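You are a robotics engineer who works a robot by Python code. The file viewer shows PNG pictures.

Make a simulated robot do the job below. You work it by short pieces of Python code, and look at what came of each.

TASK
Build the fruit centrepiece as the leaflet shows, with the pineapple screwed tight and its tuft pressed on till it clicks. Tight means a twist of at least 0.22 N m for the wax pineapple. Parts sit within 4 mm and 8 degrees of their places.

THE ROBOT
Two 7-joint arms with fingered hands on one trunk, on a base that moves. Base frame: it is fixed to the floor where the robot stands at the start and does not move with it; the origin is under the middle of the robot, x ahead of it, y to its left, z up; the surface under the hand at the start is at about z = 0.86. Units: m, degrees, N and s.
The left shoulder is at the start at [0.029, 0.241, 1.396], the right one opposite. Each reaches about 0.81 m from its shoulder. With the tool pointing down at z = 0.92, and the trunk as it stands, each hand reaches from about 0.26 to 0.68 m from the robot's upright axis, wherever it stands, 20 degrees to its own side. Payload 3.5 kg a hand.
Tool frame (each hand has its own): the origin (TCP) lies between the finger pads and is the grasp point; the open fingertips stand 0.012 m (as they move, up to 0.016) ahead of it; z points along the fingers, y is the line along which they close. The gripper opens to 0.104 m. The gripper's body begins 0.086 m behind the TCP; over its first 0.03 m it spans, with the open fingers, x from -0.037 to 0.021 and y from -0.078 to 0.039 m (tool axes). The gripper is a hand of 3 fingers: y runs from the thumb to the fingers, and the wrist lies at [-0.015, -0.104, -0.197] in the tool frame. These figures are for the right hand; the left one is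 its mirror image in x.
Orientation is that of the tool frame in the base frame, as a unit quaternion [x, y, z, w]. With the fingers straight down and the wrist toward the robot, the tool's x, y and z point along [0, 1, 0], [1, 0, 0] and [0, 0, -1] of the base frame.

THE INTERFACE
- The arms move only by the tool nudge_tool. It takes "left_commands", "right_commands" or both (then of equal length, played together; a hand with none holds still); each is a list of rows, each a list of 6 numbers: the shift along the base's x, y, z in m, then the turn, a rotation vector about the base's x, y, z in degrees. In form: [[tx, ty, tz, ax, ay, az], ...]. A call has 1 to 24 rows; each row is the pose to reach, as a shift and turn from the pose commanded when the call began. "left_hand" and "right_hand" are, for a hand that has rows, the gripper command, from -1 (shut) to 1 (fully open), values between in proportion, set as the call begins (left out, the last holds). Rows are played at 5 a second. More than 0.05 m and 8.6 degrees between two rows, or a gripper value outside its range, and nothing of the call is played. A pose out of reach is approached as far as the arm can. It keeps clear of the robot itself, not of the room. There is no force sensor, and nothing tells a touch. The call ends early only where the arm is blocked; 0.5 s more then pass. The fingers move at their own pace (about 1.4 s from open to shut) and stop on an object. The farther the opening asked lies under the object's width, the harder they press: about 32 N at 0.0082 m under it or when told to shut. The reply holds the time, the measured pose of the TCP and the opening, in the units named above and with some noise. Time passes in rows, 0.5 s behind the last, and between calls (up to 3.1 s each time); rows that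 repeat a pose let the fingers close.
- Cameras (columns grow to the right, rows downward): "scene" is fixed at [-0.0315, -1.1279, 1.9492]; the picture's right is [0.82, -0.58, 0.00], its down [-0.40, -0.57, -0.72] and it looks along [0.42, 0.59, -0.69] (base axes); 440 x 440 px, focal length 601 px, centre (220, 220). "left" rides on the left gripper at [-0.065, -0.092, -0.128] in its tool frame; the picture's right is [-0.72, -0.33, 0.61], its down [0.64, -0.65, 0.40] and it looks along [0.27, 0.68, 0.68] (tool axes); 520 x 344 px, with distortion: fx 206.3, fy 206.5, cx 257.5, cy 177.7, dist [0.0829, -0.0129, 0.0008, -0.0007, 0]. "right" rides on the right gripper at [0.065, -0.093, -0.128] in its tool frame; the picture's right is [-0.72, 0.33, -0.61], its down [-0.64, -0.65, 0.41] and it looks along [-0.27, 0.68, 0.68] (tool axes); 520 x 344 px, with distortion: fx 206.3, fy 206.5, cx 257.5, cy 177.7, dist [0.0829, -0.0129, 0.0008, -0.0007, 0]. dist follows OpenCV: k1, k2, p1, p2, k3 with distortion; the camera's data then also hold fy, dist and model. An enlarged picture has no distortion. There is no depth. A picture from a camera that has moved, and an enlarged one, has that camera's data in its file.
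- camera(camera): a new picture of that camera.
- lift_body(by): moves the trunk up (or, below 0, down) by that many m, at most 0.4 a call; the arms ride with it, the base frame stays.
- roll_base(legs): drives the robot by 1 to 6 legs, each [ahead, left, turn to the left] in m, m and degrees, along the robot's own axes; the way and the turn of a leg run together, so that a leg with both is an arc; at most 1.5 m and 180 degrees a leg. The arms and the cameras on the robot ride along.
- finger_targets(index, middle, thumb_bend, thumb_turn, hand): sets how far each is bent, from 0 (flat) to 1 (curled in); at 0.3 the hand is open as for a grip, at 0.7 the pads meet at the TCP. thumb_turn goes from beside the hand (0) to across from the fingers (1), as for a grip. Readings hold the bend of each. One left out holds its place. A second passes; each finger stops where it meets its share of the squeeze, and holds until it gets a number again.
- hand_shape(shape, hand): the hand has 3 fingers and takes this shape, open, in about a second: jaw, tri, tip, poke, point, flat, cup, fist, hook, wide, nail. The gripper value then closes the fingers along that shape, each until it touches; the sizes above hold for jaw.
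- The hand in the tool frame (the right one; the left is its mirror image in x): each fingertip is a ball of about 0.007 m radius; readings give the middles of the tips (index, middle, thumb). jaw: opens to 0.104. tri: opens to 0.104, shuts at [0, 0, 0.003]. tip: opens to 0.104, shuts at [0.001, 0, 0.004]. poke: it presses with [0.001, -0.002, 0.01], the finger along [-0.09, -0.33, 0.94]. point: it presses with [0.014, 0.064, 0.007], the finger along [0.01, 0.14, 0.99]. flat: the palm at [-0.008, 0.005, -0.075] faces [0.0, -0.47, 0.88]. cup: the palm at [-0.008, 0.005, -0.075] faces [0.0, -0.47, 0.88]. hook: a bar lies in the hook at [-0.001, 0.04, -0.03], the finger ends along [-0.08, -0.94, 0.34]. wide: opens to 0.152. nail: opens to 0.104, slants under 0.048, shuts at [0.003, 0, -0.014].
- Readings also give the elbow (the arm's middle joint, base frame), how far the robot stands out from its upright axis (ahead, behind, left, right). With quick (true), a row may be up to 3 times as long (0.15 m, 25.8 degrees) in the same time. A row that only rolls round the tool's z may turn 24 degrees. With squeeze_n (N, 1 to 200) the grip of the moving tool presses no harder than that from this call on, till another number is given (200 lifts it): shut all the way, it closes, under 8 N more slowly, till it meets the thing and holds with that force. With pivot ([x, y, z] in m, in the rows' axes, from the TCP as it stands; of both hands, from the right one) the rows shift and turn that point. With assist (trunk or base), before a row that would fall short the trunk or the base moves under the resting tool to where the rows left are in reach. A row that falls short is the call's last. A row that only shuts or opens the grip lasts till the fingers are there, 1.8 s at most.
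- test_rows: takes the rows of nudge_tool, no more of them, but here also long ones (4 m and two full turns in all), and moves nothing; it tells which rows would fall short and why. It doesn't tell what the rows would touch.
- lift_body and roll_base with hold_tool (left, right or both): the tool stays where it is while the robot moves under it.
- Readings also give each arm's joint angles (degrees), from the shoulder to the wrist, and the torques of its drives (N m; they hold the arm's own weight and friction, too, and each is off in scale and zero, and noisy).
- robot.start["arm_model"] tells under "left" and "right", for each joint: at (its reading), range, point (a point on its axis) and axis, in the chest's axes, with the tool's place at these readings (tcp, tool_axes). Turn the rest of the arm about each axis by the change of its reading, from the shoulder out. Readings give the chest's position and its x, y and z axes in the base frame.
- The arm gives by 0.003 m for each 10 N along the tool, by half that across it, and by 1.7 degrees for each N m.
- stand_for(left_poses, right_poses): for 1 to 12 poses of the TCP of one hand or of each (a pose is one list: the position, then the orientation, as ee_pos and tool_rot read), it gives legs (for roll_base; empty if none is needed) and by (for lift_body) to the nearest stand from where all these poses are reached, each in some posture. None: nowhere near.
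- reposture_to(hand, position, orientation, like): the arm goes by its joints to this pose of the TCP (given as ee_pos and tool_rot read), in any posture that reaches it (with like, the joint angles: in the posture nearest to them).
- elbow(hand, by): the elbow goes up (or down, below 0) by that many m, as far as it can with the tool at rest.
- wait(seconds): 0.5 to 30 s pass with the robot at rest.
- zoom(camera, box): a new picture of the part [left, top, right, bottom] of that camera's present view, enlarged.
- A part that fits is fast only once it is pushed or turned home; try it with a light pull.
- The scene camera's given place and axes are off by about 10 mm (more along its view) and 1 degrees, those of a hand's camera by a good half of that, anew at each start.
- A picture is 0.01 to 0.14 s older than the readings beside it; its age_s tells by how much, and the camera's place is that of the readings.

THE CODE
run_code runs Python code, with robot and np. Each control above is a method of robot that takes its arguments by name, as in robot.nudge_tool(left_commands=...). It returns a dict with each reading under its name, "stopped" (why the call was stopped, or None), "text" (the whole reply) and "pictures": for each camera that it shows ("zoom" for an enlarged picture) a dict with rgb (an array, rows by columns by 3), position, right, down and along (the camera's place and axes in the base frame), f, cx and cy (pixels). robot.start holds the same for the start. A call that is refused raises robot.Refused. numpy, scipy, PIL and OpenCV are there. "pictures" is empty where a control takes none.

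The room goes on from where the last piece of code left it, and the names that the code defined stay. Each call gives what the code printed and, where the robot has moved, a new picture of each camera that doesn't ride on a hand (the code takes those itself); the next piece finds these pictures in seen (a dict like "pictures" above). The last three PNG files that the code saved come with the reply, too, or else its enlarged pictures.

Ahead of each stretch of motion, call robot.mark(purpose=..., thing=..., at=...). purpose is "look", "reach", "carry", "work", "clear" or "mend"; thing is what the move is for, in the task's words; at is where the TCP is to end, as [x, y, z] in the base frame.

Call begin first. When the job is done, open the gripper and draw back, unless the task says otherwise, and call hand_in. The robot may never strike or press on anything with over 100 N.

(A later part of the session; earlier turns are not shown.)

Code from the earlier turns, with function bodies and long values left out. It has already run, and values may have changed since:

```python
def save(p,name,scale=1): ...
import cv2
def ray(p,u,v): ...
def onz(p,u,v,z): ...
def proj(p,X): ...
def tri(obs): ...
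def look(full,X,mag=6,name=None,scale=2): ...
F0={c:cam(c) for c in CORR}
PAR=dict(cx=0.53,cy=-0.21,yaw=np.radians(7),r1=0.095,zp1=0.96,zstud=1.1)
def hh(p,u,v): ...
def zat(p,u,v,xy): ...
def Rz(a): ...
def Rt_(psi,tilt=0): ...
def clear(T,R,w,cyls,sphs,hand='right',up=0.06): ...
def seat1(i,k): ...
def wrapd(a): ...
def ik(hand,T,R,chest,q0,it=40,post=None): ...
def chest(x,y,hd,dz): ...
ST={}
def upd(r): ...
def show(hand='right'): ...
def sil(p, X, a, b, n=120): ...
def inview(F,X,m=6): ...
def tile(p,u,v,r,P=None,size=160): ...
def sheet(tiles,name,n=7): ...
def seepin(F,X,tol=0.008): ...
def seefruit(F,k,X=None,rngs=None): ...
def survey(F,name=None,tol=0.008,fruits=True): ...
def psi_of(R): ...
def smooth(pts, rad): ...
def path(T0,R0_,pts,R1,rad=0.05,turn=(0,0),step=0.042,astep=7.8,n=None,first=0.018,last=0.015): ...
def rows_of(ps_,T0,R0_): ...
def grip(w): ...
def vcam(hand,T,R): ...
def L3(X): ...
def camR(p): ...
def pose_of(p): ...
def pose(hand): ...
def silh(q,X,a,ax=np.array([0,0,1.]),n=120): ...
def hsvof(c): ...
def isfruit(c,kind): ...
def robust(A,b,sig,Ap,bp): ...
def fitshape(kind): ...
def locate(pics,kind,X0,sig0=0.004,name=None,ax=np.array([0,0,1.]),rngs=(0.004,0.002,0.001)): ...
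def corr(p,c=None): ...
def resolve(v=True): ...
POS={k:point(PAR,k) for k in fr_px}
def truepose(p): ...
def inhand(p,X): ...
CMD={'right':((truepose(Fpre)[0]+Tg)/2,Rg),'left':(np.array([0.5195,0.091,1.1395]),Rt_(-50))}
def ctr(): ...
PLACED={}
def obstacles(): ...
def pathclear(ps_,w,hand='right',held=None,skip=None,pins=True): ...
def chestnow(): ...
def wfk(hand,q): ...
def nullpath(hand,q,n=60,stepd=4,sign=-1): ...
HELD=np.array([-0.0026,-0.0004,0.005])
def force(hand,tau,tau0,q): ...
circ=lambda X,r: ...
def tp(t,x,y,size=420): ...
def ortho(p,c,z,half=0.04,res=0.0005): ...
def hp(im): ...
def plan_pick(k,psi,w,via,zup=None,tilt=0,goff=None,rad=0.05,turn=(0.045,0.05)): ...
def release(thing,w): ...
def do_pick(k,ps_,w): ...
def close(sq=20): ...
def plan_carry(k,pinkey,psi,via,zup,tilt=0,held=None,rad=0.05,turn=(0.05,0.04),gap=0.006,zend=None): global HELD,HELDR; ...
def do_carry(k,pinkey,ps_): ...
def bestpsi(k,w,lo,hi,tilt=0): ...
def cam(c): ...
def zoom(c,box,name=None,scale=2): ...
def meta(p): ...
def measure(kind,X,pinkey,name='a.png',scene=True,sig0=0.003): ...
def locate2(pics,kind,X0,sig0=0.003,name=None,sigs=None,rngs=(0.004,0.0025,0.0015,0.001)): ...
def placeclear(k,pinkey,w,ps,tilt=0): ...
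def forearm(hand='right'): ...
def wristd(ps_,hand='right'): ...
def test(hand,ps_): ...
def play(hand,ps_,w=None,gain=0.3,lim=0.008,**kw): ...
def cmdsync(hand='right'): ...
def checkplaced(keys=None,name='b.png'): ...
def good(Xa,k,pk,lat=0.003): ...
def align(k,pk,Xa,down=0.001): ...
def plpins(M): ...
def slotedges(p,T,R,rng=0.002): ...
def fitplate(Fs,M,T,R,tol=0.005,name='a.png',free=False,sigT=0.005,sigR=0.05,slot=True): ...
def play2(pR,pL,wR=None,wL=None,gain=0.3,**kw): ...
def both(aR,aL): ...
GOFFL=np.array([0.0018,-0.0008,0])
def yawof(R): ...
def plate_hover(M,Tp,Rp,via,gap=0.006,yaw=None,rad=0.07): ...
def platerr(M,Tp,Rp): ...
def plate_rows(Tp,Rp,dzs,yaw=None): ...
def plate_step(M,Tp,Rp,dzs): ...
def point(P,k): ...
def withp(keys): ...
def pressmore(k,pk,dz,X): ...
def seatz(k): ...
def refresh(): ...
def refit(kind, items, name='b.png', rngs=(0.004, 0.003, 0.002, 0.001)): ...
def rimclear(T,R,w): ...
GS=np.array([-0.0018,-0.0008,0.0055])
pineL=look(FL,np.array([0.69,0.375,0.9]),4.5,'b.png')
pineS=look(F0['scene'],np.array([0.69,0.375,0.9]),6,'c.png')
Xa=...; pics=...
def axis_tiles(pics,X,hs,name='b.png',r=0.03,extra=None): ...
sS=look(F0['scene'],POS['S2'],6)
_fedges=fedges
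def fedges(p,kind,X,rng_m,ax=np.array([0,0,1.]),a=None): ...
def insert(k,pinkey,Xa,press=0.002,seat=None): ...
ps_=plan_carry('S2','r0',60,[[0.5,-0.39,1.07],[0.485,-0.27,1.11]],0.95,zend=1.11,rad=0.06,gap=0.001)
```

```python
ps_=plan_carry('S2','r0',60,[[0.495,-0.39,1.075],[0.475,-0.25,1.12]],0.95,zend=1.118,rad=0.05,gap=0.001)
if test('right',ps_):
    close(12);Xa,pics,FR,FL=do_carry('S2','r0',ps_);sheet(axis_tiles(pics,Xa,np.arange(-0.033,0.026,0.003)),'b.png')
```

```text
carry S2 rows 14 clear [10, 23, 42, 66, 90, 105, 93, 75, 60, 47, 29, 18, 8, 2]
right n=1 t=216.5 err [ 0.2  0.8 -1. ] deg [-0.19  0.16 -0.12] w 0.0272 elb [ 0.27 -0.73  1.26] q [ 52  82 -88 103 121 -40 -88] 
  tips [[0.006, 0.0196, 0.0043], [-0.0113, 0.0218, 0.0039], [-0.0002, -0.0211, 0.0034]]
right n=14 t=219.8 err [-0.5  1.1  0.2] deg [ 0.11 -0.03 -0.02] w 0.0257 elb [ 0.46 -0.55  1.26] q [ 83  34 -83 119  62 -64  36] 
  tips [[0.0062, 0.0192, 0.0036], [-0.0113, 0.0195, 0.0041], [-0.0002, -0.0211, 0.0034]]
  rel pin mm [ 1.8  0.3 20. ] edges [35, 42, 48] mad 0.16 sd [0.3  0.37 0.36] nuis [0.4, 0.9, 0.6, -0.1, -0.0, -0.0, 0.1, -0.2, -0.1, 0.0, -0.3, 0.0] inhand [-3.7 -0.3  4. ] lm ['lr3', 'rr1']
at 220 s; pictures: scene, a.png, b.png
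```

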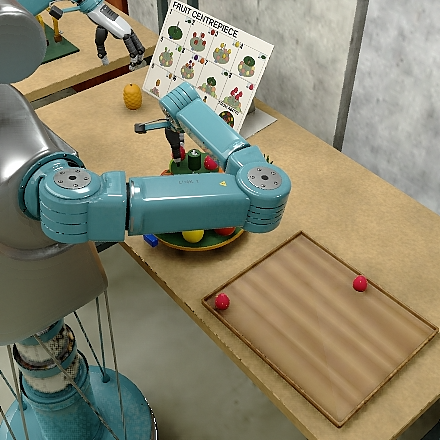

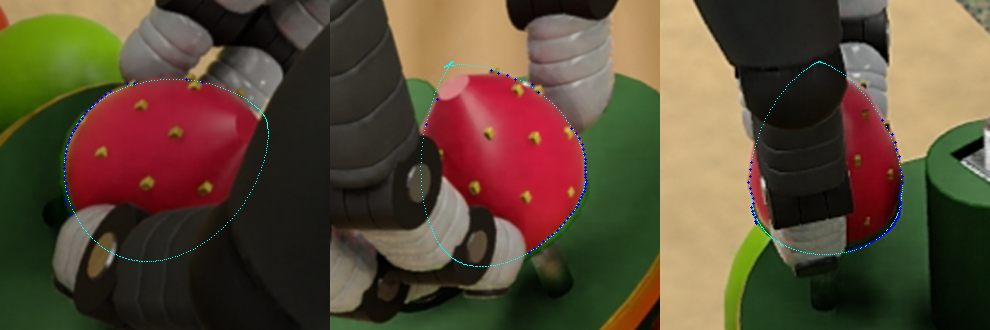

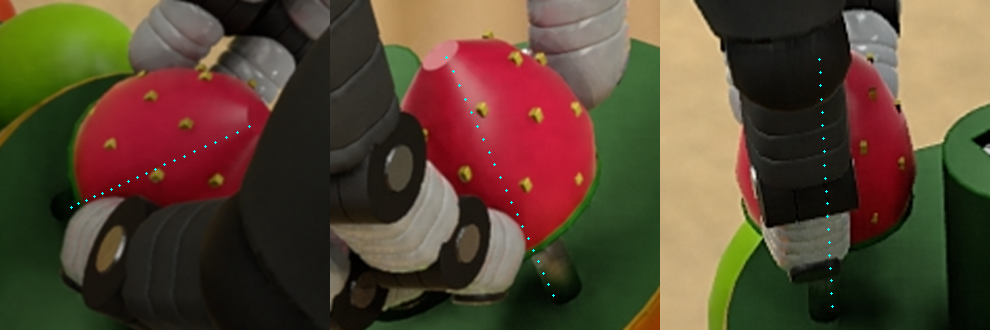

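```python
if insert('S2','r0',Xa-[0.0004,0,0],press=0.002):
    release('strawberry',0.0415)
    ps_=plan_pick('S1',-42,0.0415,[[0.485,-0.25,1.11],[0.5,-0.37,1.03]],zup=1.115,rad=0.05,goff=GS,turn=(0.09,0.06));print(test('right',ps_),wristd(ps_).round(3),rimclear(*ps_[-1],0.0415))
```

```text
right n=5 t=221.2 err [ 0.  -0.1  1.7] deg [ 0.19 -0.05 -0.01] w 0.0258 elb [ 0.45 -0.55  1.25] q [ 80  35 -84 119  59 -62  36] 
  force [-1.5  0.4  5.7] tips [[0.0062, 0.0192, 0.0036], [-0.0113, 0.0195, 0.0041], [-0.0002, -0.0211, 0.0034]]
  rel pin mm [ 0.1  0.3 -1.2] edges [35, 37, 27] mad 0.12 sd [0.33 0.4  0.41] nuis [0.3, 0.3, 0.3, -0.0, -0.0, -0.0, 0.0, -0.1, -0.1, -0.0, 0.2, 0.0] inhand [-3.3 -0.1  2.3] lm ['lr3', 'rr1']
  seat err [ 0.1  0.3 -0.2] True
right n=1 t=222.4 err [ 1.6 -0.2 -0.2] deg [-0.    0.12 -0.15] w 0.0415 elb [ 0.45 -0.55  1.24] q [ 80  35 -84 119  59 -62  36] 
pick S1 rows 20 clear [1, 1, 10, 13, 16, 23, 29, 31, 35, 45, 51, 65, 80, 90, 89, 70, 52, 28, 6, 1]
right hand would fall short: row 13, 14, 15, 16 (row 13: joint 4 at its end (1 is at the shoulder); short by 0.023 m and 7.0 degrees; another posture of the arm reaches the last pose; with assist the robot looks for a place from which the rows are in reach)
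right fingertips at the last pose, as now bent (base frame): [[0.474, -0.47, 0.88], [0.462, -0.483, 0.88], [0.427, -0.437, 0.881]]
wrist distance [0.346 0.344 0.334 0.307 0.286 0.269 0.256 0.248 0.243 0.239 0.236 0.233
 0.23  0.227 0.226 0.231 0.242 0.261 0.28  0.293]
False [0.346 0.344 0.334 0.307 0.286 0.269 0.256 0.248 0.243 0.239 0.236 0.233
 0.23  0.227 0.226 0.231 0.242 0.261 0.28  0.293] 0.0019211055296418623
at 222 s; pictures: scene, a.png, b.png
```

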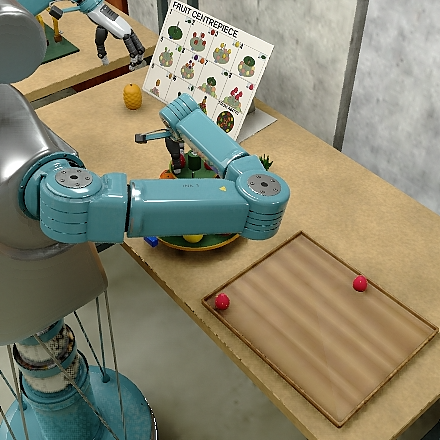

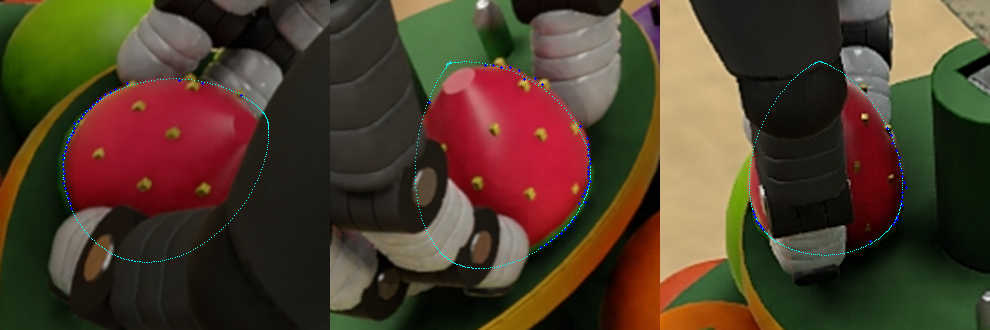

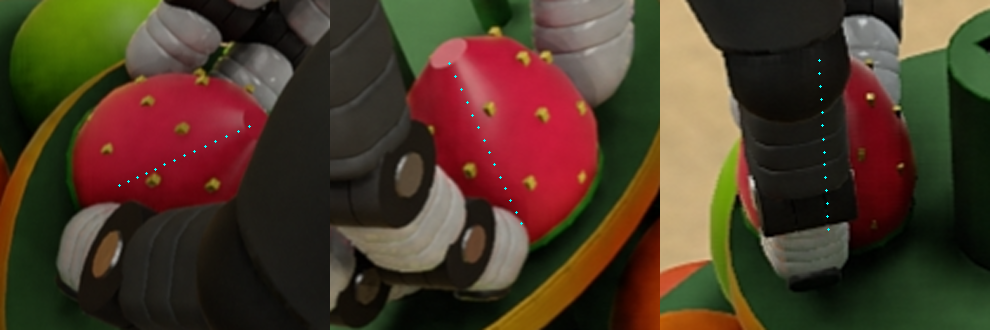

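```python
Rg=Rt_(-42);Tg=POS['S1']-Rg.apply(GS);T0=CMD['right'][0]
ps_=[CMD['right']]+path(*CMD['right'],[[T0[0],T0[1],1.118],[0.49,-0.26,1.115],[0.565,-0.39,1.02],[0.505,-0.45,0.945],[Tg[0],Tg[1],0.94],Tg],Rg,rad=0.035,turn=(0.09,0.07),first=0.025,last=0.012)
print(len(ps_),pathclear(ps_,0.0415),wristd(ps_).round(3),test('right',ps_[1:]))
# look ahead: the carry to r1 in the same test
Rh=Rt_(-42);Th=point(PAR,'r1')+[0,0,0.019]-Rh.apply(GS)
la=[ps_[i] for i in (3,6,9,12,15,len(ps_)-3,len(ps_)-1)]+[(np.array(x),Rh) for x in ([Tg[0],Tg[1],0.935],[0.55,-0.41,1.0],[0.535,-0.3,1.11],Th+[0,0,0.03],Th,Th-[0,0,0.022])]
print(robot.test_rows(right_commands=rows_of(la,*CMD['right']))['text'])
```

```text
20 [1, 1, 12, 14, 17, 28, 34, 35, 40, 45, 57, 76, 79, 84, 73, 51, 38, 20, 4, 1] [0.346 0.344 0.337 0.312 0.288 0.274 0.271 0.272 0.275 0.281 0.29  0.294
 0.291 0.287 0.285 0.281 0.272 0.267 0.283 0.293] True
every row is in reach
right fingertips at the last pose, as now bent (base frame): [[0.548, -0.245, 1.056], [0.536, -0.258, 1.056], [0.501, -0.212, 1.057]]
at 222 s; pictures: scene
```

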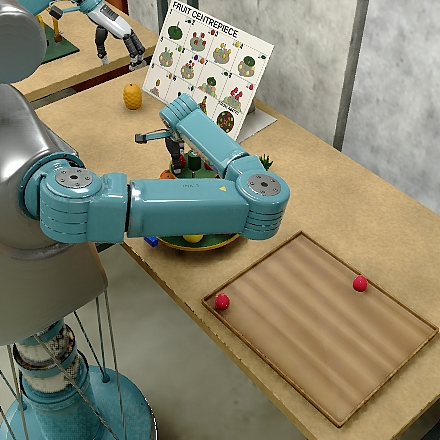

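```python
ps_=path(*CMD['right'],[[T0[0],T0[1],1.118],[0.49,-0.26,1.115],[0.565,-0.39,1.02],[0.505,-0.45,0.945],[Tg[0],Tg[1],0.94],Tg+[0,0,0.025]],Rg,rad=0.03,turn=(0.09,0.05),first=0.025,last=0.012)
robot.mark(purpose='reach',thing='strawberry',at=L3(Tg))
if test('right',ps_):
    play('right',ps_,gain=0.6)
    FR=cam('right');p=look(FR,POS['S1'],3,'b.png');res=locate([p],'S',POS['S1'],0.0015,name='a.png');print(((res[0]-POS['S1'])*1000).round(1),res[1],inhand(p,res[0])*1000)
```

```text
right n=19 t=226.7 err [ 0.   1.7 -0.5] deg [-0.06 -0.15 -0.1 ] w 0.0419 elb [ 0.34 -0.67  1.18] q [  51   59  -94  135   17 -104  131] 
[-0.3 -0.2  0.6] [64] [-2.42560019  1.98875246 29.30784132]
at 227 s; pictures: scene, b.png, a.png
```

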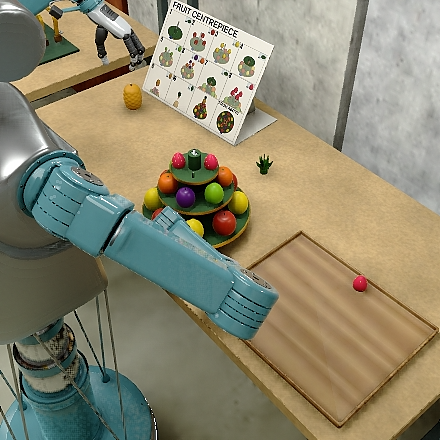

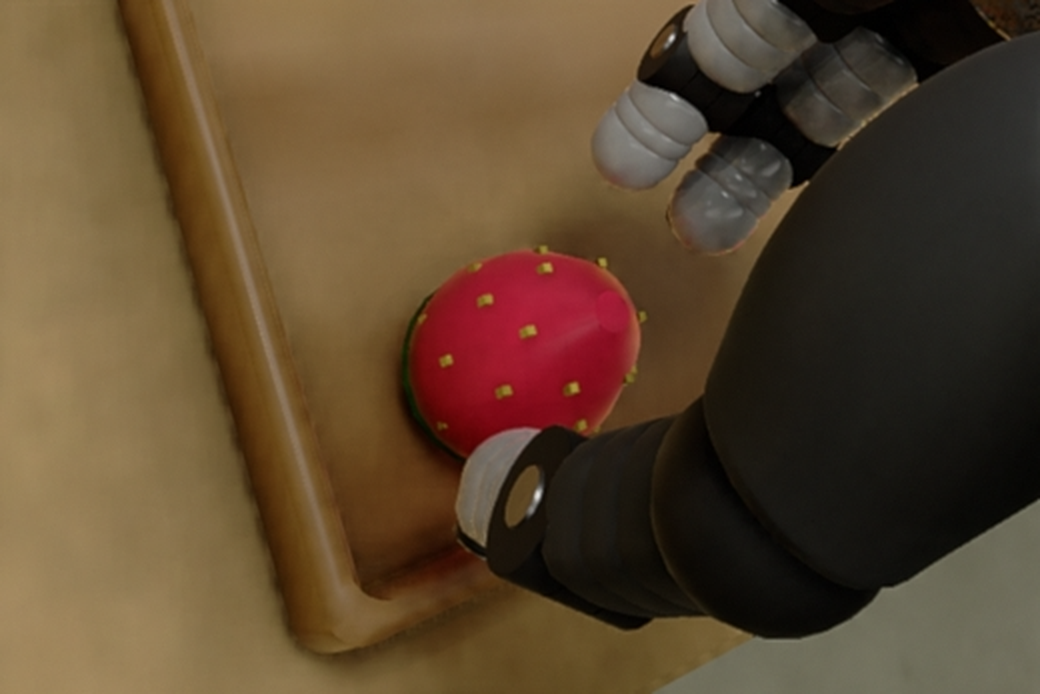

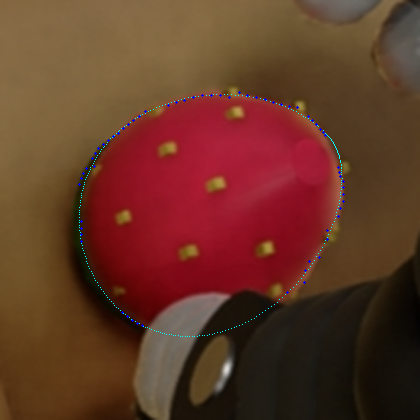

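```python
Tg2=Tg+[0.0004,-0.0008,0.0003]
play('right',[(Tg2+[0,0,z],Rg) for z in (0.015,0.005,0)])
close(12)
ps_=plan_carry('S1','r1',-42,[[0.55,-0.41,1.0],[0.535,-0.31,1.115]],0.94,zend=1.112,rad=0.04,gap=0.001);print(wristd(ps_).round(3))
if test('right',ps_) and min(pathclear(ps_,0.026,held=np.r_[HELD,0.016],skip=POS['S1'])[:-2])>9:
    Xa,pics,FR,FL=do_carry('S1','r1',ps_);sheet(axis_tiles(pics,Xa,np.arange(-0.033,0.026,0.003)),'b.png')
```

```text
right n=3 t=227.5 err [0.7 0.4 0. ] deg [ 0.05 -0.1  -0.1 ] w 0.0418 elb [ 0.34 -0.66  1.17] q [  48   58  -95  131   14 -100  132] 
right n=1 t=229.0 err [-1.8 -1.8  0.5] deg [-0.07 -0.12 -0.07] w 0.0256 elb [ 0.33 -0.66  1.17] q [  48   58  -95  131   14 -100  132] 
  tips [[0.0069, 0.0214, 0.004], [-0.0104, 0.0182, 0.0038], [0.0001, -0.0201, 0.0029]]
carry S1 rows 12 clear [76, 80, 84, 76, 73, 73, 64, 63, 55, 28, 8, 2]
[0.281 0.266 0.27  0.291 0.311 0.316 0.317 0.325 0.341 0.361 0.373 0.374]
right n=12 t=231.9 err [-0.5 -1.7  0.2] deg [-0.06 -0.15 -0.1 ] w 0.0259 elb [ 0.47 -0.44  1.37] q [ 108   12 -108  112   77 -102  147] 
  tips [[0.0069, 0.0214, 0.004], [-0.0104, 0.0182, 0.0038], [0.0001, -0.0201, 0.0029]]
  rel pin mm [ 3.5 -2.9 20.1] edges [52, 37, 42] mad 0.17 sd [0.29 0.41 0.36] nuis [0.1, 0.3, -0.2, -0.0, -0.0, 0.1, 0.0, -0.0, -0.0, -0.0, -0.6, 0.0] inhand [-0.8  2.5  4.8] lm ['lr3', 'rr3']
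at 232 s; pictures: scene, a.png, b.png
```

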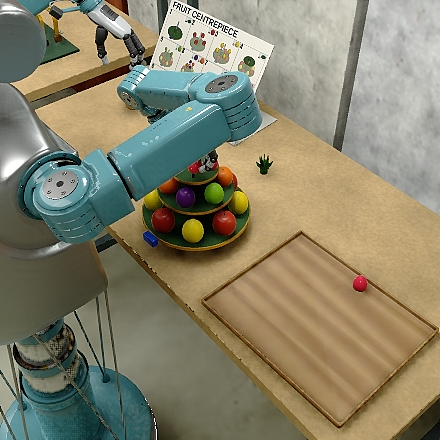

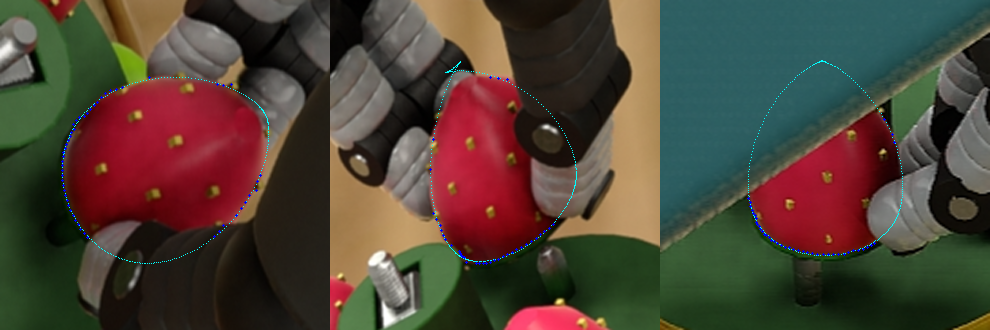

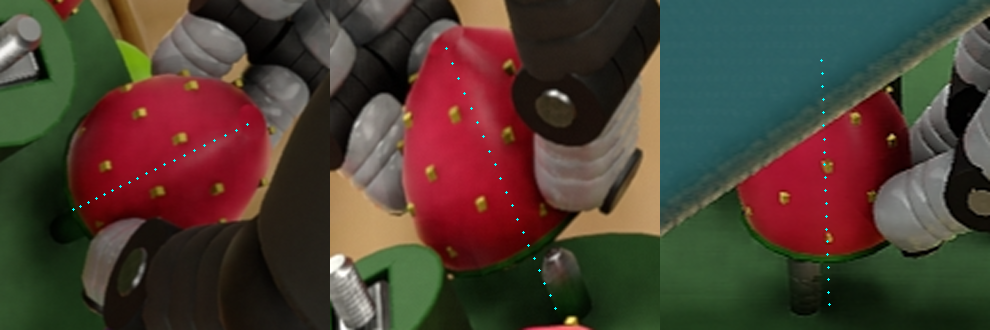

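```python
Xa=align('S1','r1',Xa,0.002)
e=Xa-point(PAR,'r1')
if np.linalg.norm(e[:2])<0.0025 and insert('S1','r1',Xa,press=0.002):
    release('strawberry',0.0415)
    ps_=plan_pick('S4',-65,0.0415,[[0.6,-0.36,1.08]],zup=1.115,rad=0.05,goff=GS,turn=(0.12,0.06));print(test('right',ps_),wristd(ps_).round(3),rimclear(*ps_[-1],0.0415))
```

```text
right n=1 t=232.5 err [ 1.  -0.2 -0.2] deg [ 0.06 -0.06 -0.07] w 0.0258 elb [ 0.47 -0.44  1.37] q [ 107   12 -108  112   77 -102  148] 
  rel pin mm [-0.3  1.1 18.3] edges [57, 45, 36] mad 0.14 sd [0.29 0.4  0.36] nuis [-0.0, 0.3, -0.2, 0.1, -0.0, 0.1, -0.1, -0.0, -0.1, 0.0, -0.6, 0.0] inhand [-0.3  1.5  4.5] lm ['lr3', 'rr3']
right n=5 t=233.9 err [ 0.7 -0.6  3.1] deg [ 0.01 -0.21 -0.07] w 0.0258 elb [ 0.47 -0.43  1.35] q [ 105   11 -110  111   75 -101  149] 
  force [ 0.2 -1.8  8. ] tips [[0.0069, 0.0214, 0.004], [-0.0103, 0.0173, 0.0045], [0.0, -0.0205, 0.0032]]
  rel pin mm [ 0.3  0.9 -1.2] edges [44, 18, 24] mad 0.15 sd [0.29 0.45 0.43] nuis [-0.4, 0.1, -0.2, 0.0, 0.0, -0.0, 0.1, -0.0, 0.1, -0.0, -0.0, -0.0] inhand [0.3 1.2 2.5] lm ['lr3', 'rr3']
  seat err [ 0.3  0.9 -0.2] True
right n=1 t=235.1 err [-0.1  0.1  0.4] deg [ 0.06 -0.06 -0.07] w 0.0409 elb [ 0.47 -0.43  1.35] q [ 105   11 -110  111   75 -101  149] 
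pick S4 rows 16 clear [1, 1, 10, 18, 32, 55, 74, 97, 121, 138, 110, 83, 59, 29, 7, 1]
True [0.377 0.374 0.37  0.363 0.363 0.37  0.381 0.396 0.414 0.435 0.46  0.486
 0.514 0.536 0.546 0.553] 0.003962032781112679
at 235 s; pictures: scene, a.png, b.png
```

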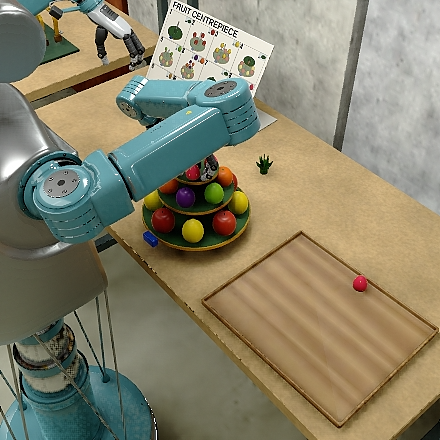

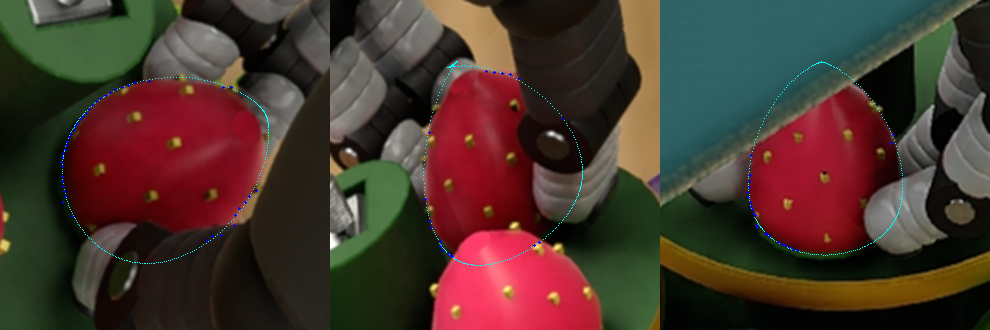

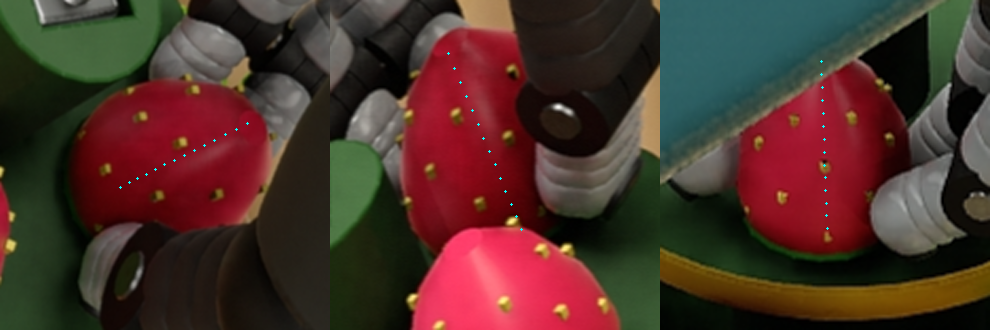

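```python
FL=cam('left');res=locate2([look(F0['scene'],POS['S4'],6)],'S',POS['S4'],[0.003,0.003,0.0002]);print((res[0]-POS['S4'])*1000);POS['S4']=res[0]
Rg=Rt_(-65);Tg=POS['S4']-Rg.apply(GS);T0=CMD['right'][0]
ps_=path(*CMD['right'],[[T0[0],T0[1],1.115],[0.6,-0.36,1.08],[Tg[0],Tg[1],0.97],Tg+[0,0,0.025]],Rg,rad=0.05,turn=(0.12,0.04),first=0.025,last=0.012)
robot.mark(purpose='reach',thing='strawberry',at=L3(Tg))
if test('right',ps_):
    play('right',ps_,gain=0.6)
    FR=cam('right');p=look(FR,POS['S4'],3,'b.png');res=locate([p],'S',POS['S4'],0.0015,name='a.png');print(((res[0]-POS['S4'])*1000).round(1),res[1],inhand(p,res[0])*1000)
```

```text
[0.10800299 0.22616905 0.00259146]
right n=15 t=238.7 err [ 1.3 -1.4  2. ] deg [-0.07  0.34  0.07] w 0.0417 elb [ 0.44 -0.56  1.25] q [  86   36 -123   53   66  -62  108] 
[-0.4 -0.4 -0.3] [82] [-1.48906358 -1.13190368 31.4078905 ]
at 239 s; pictures: scene, b.png, a.png
```

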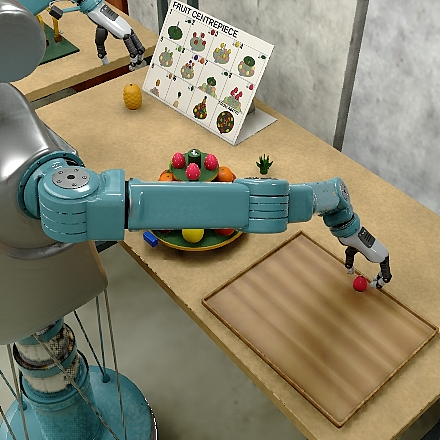

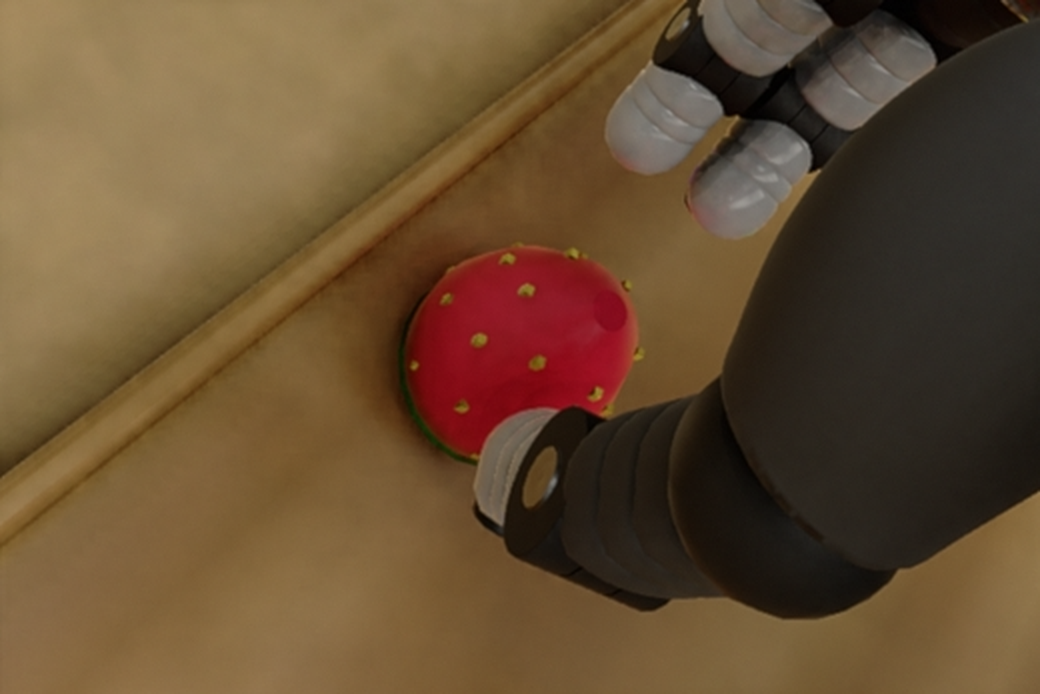

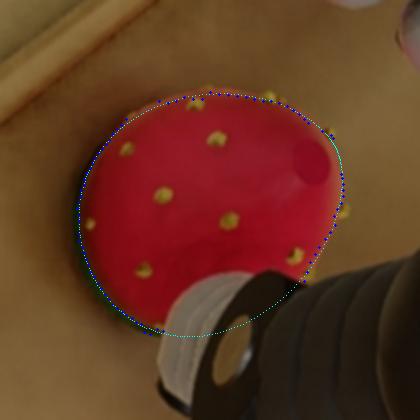

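```python
play('right',[(Tg+[0,0,z],Rg) for z in (0.015,0.005,0)])
close(12)
ps_=plan_carry('S4','r3',-27,[[0.66,-0.36,1.11],[0.62,-0.21,1.13]],0.97,zend=1.122,rad=0.05,gap=0.001,turn=(0.05,0.1));print(wristd(ps_).round(3))
if test('right',ps_) and min(pathclear(ps_,0.026,held=np.r_[HELD,0.016],skip=POS['S4'])[:-2])>9:
    Xa,pics,FR,FL=do_carry('S4','r3',ps_);sheet(axis_tiles(pics,Xa,np.arange(-0.033,0.026,0.003)),'b.png')
```

```text
right n=3 t=239.6 err [-0.3 -1.5 -0.6] deg [ 0.25 -0.06  0.07] w 0.0417 elb [ 0.45 -0.56  1.23] q [  81   34 -122   48   66  -59  108] 
right n=1 t=240.9 err [-0.1 -0.8 -0.2] deg [ 0.17 -0.04  0.05] w 0.0278 elb [ 0.45 -0.56  1.23] q [  81   34 -122   48   66  -59  108] 
  tips [[0.0061, 0.0201, 0.0035], [-0.0112, 0.0186, 0.0043], [0.0005, -0.0226, 0.0033]]
carry S4 rows 17 clear [201, 212, 224, 221, 197, 174, 158, 151, 138, 112, 83, 59, 48, 40, 21, 7, 2]
[0.546 0.536 0.517 0.495 0.475 0.457 0.442 0.431 0.422 0.418 0.419 0.423
 0.429 0.431 0.426 0.425 0.425]
right n=17 t=244.8 err [-1.6  1.8 -1.1] deg [-0.06  0.1  -0.07] w 0.0253 elb [ 0.47 -0.4   1.37] q [ 108    5 -110   98   72  -92  128] 
  tips [[0.0061, 0.0201, 0.0035], [-0.0112, 0.0186, 0.0043], [-0.0001, -0.0209, 0.0028]]
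  rel pin mm [-0.   1.4 17.6] edges [47, 40, 7] mad 0.10 sd [0.35 0.4  0.42] nuis [-0.1, 0.2, -0.0, 0.0, -0.0, 0.0, 0.0, -0.0, -0.0, 0.0, -0.4, 0.0] inhand [-0.5 -1.2  6.3] lm []
at 245 s; pictures: scene, a.png, b.png
```

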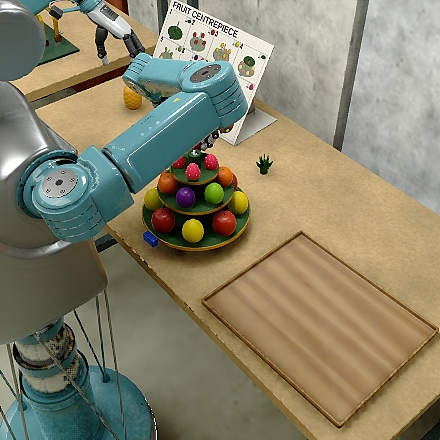

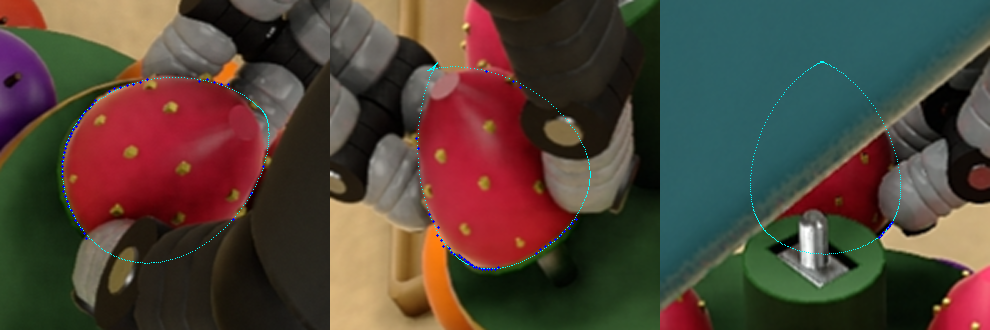

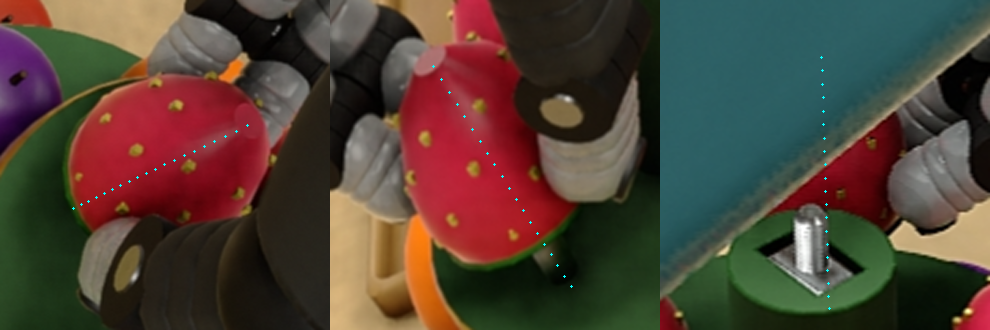

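```python
if insert('S4','r3',Xa,press=0.002): release('strawberry',0.042)
Xt,e=tri([hh(pineL,411,84),hh(pineS,388,374)]);print('pin tip',Xt,e)
print('pin base',zat(*hh(pineL,452,111),Xt[:2]),zat(*hh(pineS,391,400),Xt[:2]))
def profile(p,pts,c):
    out=[]
    for q in pts:
        o,d=ray(*hh(p,*q));t=((c-o[:2])@d[:2])/(d[:2]@d[:2]);X=o+t*d;out.append((round(np.linalg.norm(X[:2]-c)*1000,1),round(X[2],4)))
    return out
print(profile(pineS,[(295,520),(517,535),(300,450),(502,440),(320,630),(510,630)],Xt[:2]));print(profile(pineL,[(510,390),(750,120),(620,465),(850,230),(430,300),(640,55)],Xt[:2]))
Xu=np.array([0.805,-0.135,0.88]);tuS=look(F0['scene'],Xu,6,'c.png')
```

```text
right n=5 t=246.3 err [ 1.3 -0.4  1.3] deg [ 0.06  0.13 -0.05] w 0.0253 elb [ 0.47 -0.4   1.36] q [ 107    5 -113   98   71  -90  130] 
  force [-2.4 -2.9  7.3] tips [[0.0063, 0.0188, 0.0036], [-0.0116, 0.0179, 0.0025], [-0.0001, -0.0209, 0.0028]]
  rel pin mm [-0.1  0.8 -0.8] edges [51, 30, 9] mad 0.12 sd [0.37 0.49 0.51] nuis [0.4, -0.0, 0.2, -0.1, 0.0, -0.1, 0.0, 0.0, 0.1, 0.0, -0.2, 0.0] inhand [ 0.2 -1.7  4.2] lm []
  seat err [-0.1  0.8  0.2] True
right n=1 t=247.7 err [ 0.2  0.6 -1.6] deg [-0.    0.23  0.11] w 0.0402 elb [ 0.47 -0.4   1.36] q [ 107    5 -113   98   71  -89  130] 
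pin tip [0.66364254 0.34496927 0.94513536] [np.float64(0.0005683792446903325), np.float64(0.0005683792446905321)]
pin base (np.float64(0.9391205820784456), np.float64(0.00046569386134037954)) (np.float64(0.9368091382888433), np.float64(9.079287823016479e-05))
[(np.float64(28.0), np.float64(0.9039)), (np.float64(28.8), np.float64(0.8937)), (np.float64(24.5), np.float64(0.9246)), (np.float64(27.3), np.float64(0.9226)), (np.float64(25.1), np.float64(0.8699)), (np.float64(24.5), np.float64(0.8647))]
[(np.float64(27.9), np.float64(0.9093)), (np.float64(29.0), np.float64(0.9042)), (np.float64(27.3), np.float64(0.8874)), (np.float64(27.0), np.float64(0.8799)), (np.float64(23.9), np.float64(0.9268)), (np.float64(24.9), np.float64(0.923))]
at 248 s; pictures: scene, a.png, b.png, c.png
```

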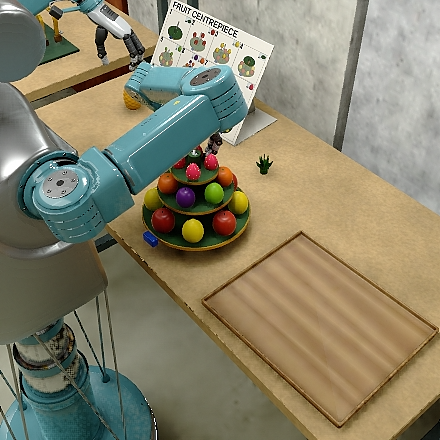

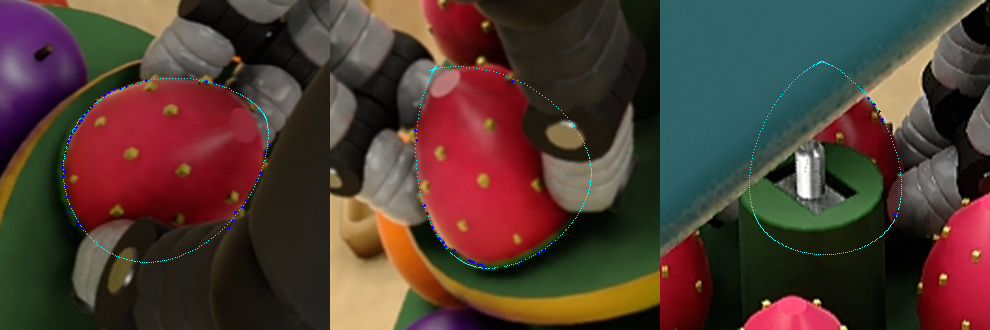

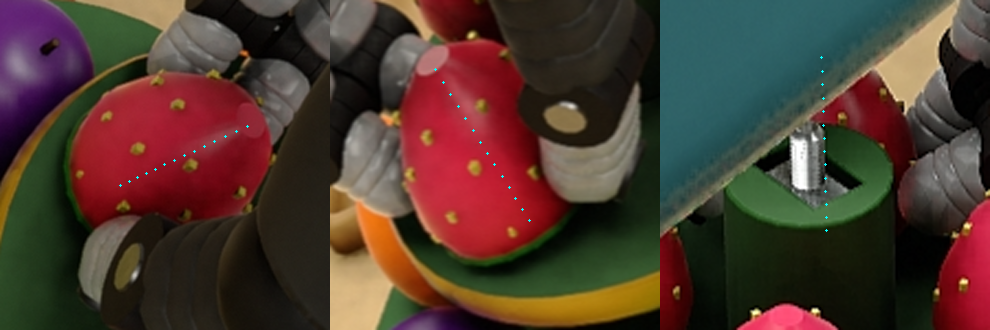

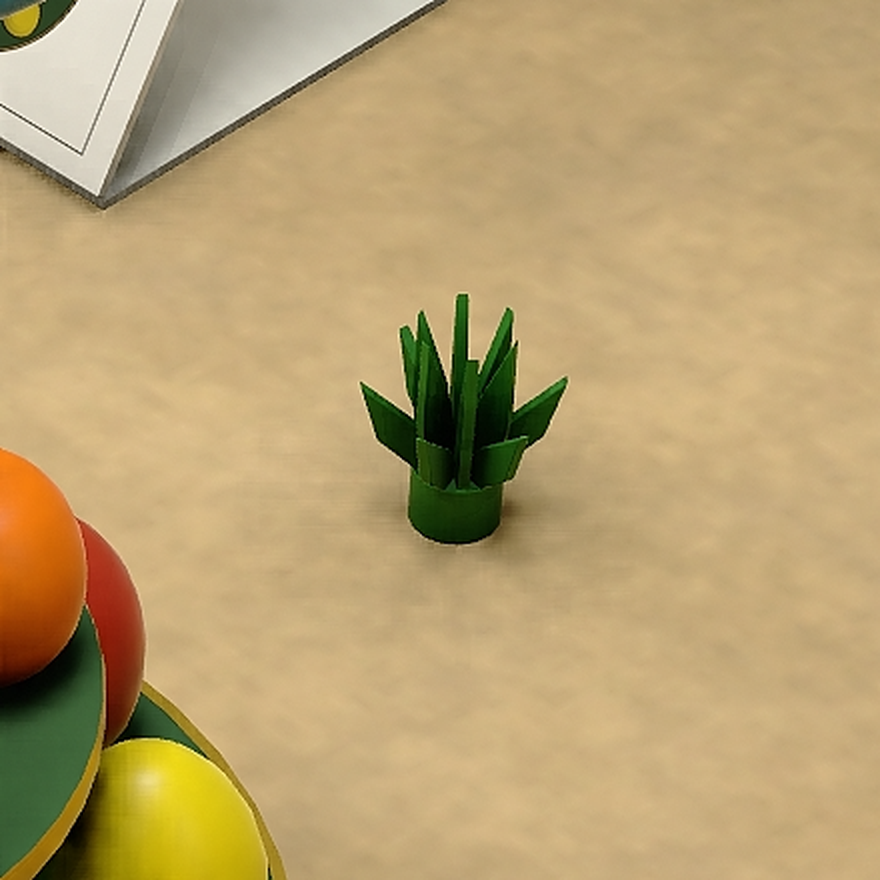

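```python
Sc=corr(F0['scene'])
def ony(u,v,y): o,d=ray(Sc,u,v);return o+d*(y-o[1])/d[1]
print('torso front',ony(107,282,-0.21).round(3),ony(100,230,-0.21).round(3),'rod',ony(90,310,-0.21).round(3),ony(108,370,-0.21).round(3),'base',ony(157,430,-0.21).round(3))
Xu=onz(*hh(tuS,454,515),0.860);print('tuft base',Xu,'r',np.linalg.norm(onz(*hh(tuS,408,512),0.86)-onz(*hh(tuS,501,516),0.86))/2,'top of collar',zat(*hh(tuS,457,461),Xu[:2]),'leaf top',zat(*hh(tuS,466,328),Xu[:2]))
def chest2(x,y,hd,dz=0):
    cp,cR=chestnow();R=Rz(hd-8.2).as_matrix();b=np.array([0.1007,-0.2088,0]);return np.array([x,y,dz])+R@(cp-b),R@cR
def sweep(hand,X,ch,psi0,q0,step):
    q=ik(hand,X,Rt_(psi0),ch,q0,30)[0];a=psi0;qs=[]
    while abs(a-psi0)<260:
        q2,e,m,el=ik(hand,X,Rt_(a+step),ch,q,12)
        if e>0.002 or m<2: break
        q=q2;a+=step;qs.append((a,q.round().astype(int).tolist(),el.round(2).tolist()))
    return a,qs
qL=ST['left_joint angles']
for b in [(0.10,-0.21,8.2,0),(0.10,-0.21,-20,0),(0.13,-0.21,-15,0),(0.13,-0.25,-15,0),(0.13,-0.21,-15,0.08)]:
    ch=chest2(*b);X=np.r_[ctr(),1.135]
    o=[(n,)+tuple(np.round(ik('left',P,Rt_(a),ch,[30,50,-40,60,60,-40,0],30)[1:3],3)) for n,P,a in (('pine',[0.6636,0.345,0.905],35),('tuft',[Xu[0],Xu[1],0.872],-15))]
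    print(b,[(n,float(e),float(m)) for n,e,m in o],sweep('left',X,ch,-50,qL,10)[0],sweep('left',X,ch,-50,qL,-10)[0])
```

```text
torso front [ 0.281 -0.21   0.813] [ 0.289 -0.21   0.987] rod [ 0.226 -0.21   0.744] [ 0.236 -0.21   0.463] base [ 0.355 -0.21  -0.029]
tuft base [ 0.80682327 -0.13950375  0.86      ] r 0.010842603068813983 top of collar (np.float64(0.8762442281888245), np.float64(0.00022707415470297598)) leaf top (np.float64(0.915355667162399), np.float64(0.0004079054202382436))
(0.1, -0.21, 8.2, 0) [('pine', 0.0, 32.784), ('tuft', 0.106, 15.667)] 80 -150
(0.1, -0.21, -20, 0) [('pine', 0.0, 60.755), ('tuft', 0.0, 46.555)] 80 -210
(0.13, -0.21, -15, 0) [('pine', 0.0, 64.871), ('tuft', 0.0, 44.704)] 80 -220
(0.13, -0.25, -15, 0) [('pine', 0.0, 66.614), ('tuft', 0.0, 50.019)] 70 -260
(0.13, -0.21, -15, 0.08) [('pine', 0.0, 60.711), ('tuft', 0.001, 9.805)] 60 -260
at 248 s; pictures: none, as the robot has not moved
```

```python
pts=[np.r_[ctr(),z] for z in (1.06,1.09,1.17)]
for T,a in [([0.60,-0.47,1.05],100),([0.62,-0.45,1.08],110),([0.62,-0.45,1.12],115),([0.58,-0.45,1.10],90),([0.56,-0.43,1.10],75),([0.62,-0.42,1.12],125)]:
    p=vcam('right',np.array(T),Rt_(a));print(T,a,p['position'].round(2),proj(p,pts).round().tolist(),wristd([(np.array(T),Rt_(a))]).round(3))
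LF=np.array([onz(Sc,234,146,0.86),onz(Sc,142,90,0.86)]);print('leaflet foot line',LF.round(3))
PINE=np.array([Xt[0],Xt[1],0.860])
for a in (10,20,30,40): print(a,wristd([(PINE+[0,0,0.048],Rt_(a))],'left').round(3))
```

```text
[0.6, -0.47, 1.05] 100 [ 0.55 -0.57  1.18] [[312.0, 84.0], [328.0, 69.0], [385.0, 17.0]] [0.48]
[0.62, -0.45, 1.08] 110 [ 0.59 -0.56  1.21] [[305.0, 109.0], [319.0, 97.0], [370.0, 55.0]] [0.507]
[0.62, -0.45, 1.12] 115 [ 0.6  -0.56  1.25] [[296.0, 132.0], [309.0, 123.0], [351.0, 91.0]] [0.513]
[0.58, -0.45, 1.1] 90 [ 0.51 -0.54  1.23] [[276.0, 98.0], [288.0, 85.0], [333.0, 40.0]] [0.436]
[0.56, -0.43, 1.1] 75 [ 0.47 -0.5   1.23] [[253.0, 88.0], [265.0, 73.0], [310.0, 18.0]] [0.385]
[0.62, -0.42, 1.12] 125 [ 0.62 -0.53  1.25] [[302.0, 152.0], [316.0, 144.0], [361.0, 114.0]] [0.521]
leaflet foot line [[0.808 0.004 0.86 ]
 [0.733 0.415 0.86 ]]
10 [0.582]
20 [0.574]
30 [0.57]
40 [0.569]
at 248 s; pictures: none, as the robot has not moved
```

```python
RgL=Rt_(30);TgL=PINE+[0,0,0.050]-RgL.apply(GOFFL);T0=CMD['right'][0]
pR,pL=both((([[T0[0],T0[1],1.125],[0.62,-0.24,1.13],[0.62,-0.45,1.08]],Rt_(110)),dict(turn=(0.06,0.0),first=0.02)),(([[0.6,0.27,1.1],[TgL[0],TgL[1],1.0],TgL+[0,0,0.045]],RgL),dict(turn=(0.0,0.03),first=0.02)))
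print(len(pR),pathclear(pR,0.041),wristd(pL,'left').round(3))
print(test('right',pR),test('left',pL),robot.test_rows(left_commands=rows_of(pL[::3]+[(TgL,RgL)],*CMD['left']))['text'])
```

```text
21 [0, 10, 21, 23, 25, 32, 42, 46, 53, 63, 72, 75, 80, 86, 94, 101, 109, 116, 123, 131, 140] [0.395 0.398 0.403 0.408 0.415 0.422 0.429 0.437 0.446 0.456 0.465 0.476
 0.486 0.497 0.509 0.522 0.534 0.544 0.551 0.554 0.556]
True True every row is in reach
left fingertips at the last pose, as now bent (base frame): [[0.698, 0.355, 0.905], [0.69, 0.371, 0.905], [0.634, 0.325, 0.907]]
at 248 s; pictures: scene
```

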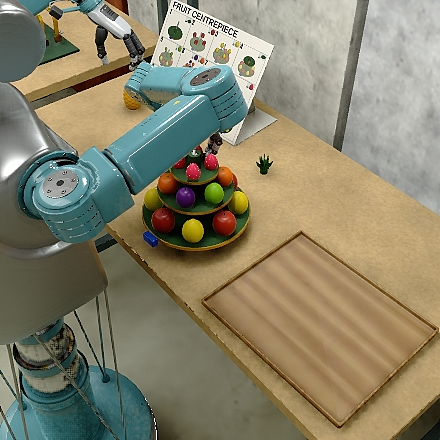

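```python
pR,pL=both((([[T0[0],T0[1],1.125],[0.62,-0.24,1.13],[0.62,-0.45,1.08]],Rt_(110)),dict(turn=(0.06,0.0),first=0.02)),(([[0.6,0.27,1.1],[TgL[0],TgL[1],1.01],TgL],RgL),dict(turn=(0.0,0.09),first=0.02)))
if test('right',pR) and test('left',pL):
    robot.mark(purpose='reach',thing='pineapple',at=L3(TgL));LEFTREF=None
    play2(pR,pL,wL=0.075)
    FL=cam('left');FR=cam('right');save(FR,'right.png',2)
    pa=look(FL,PINE+[0,0,0.05],2.5,'a.png');pb=look(FR,point(PAR,'stud'),6,'b.png')
```

```text
right n=21 t=252.4 err [0.2 0.9 0.3] deg [0.3  0.29 0.15] w 0.0401 elb [ 0.41 -0.63  1.31] q [  97   53 -101   70  132  -81  -91]
left n=21 t=252.4 err [ 0.9 -1.8  0.4] deg [-0.2   0.11 -0.  ] w 0.073 elb [0.31 0.22 1.17] q [ 58  34 -44  37  41 -46  23]
at 252 s; pictures: scene, right.png, a.png, b.png
```

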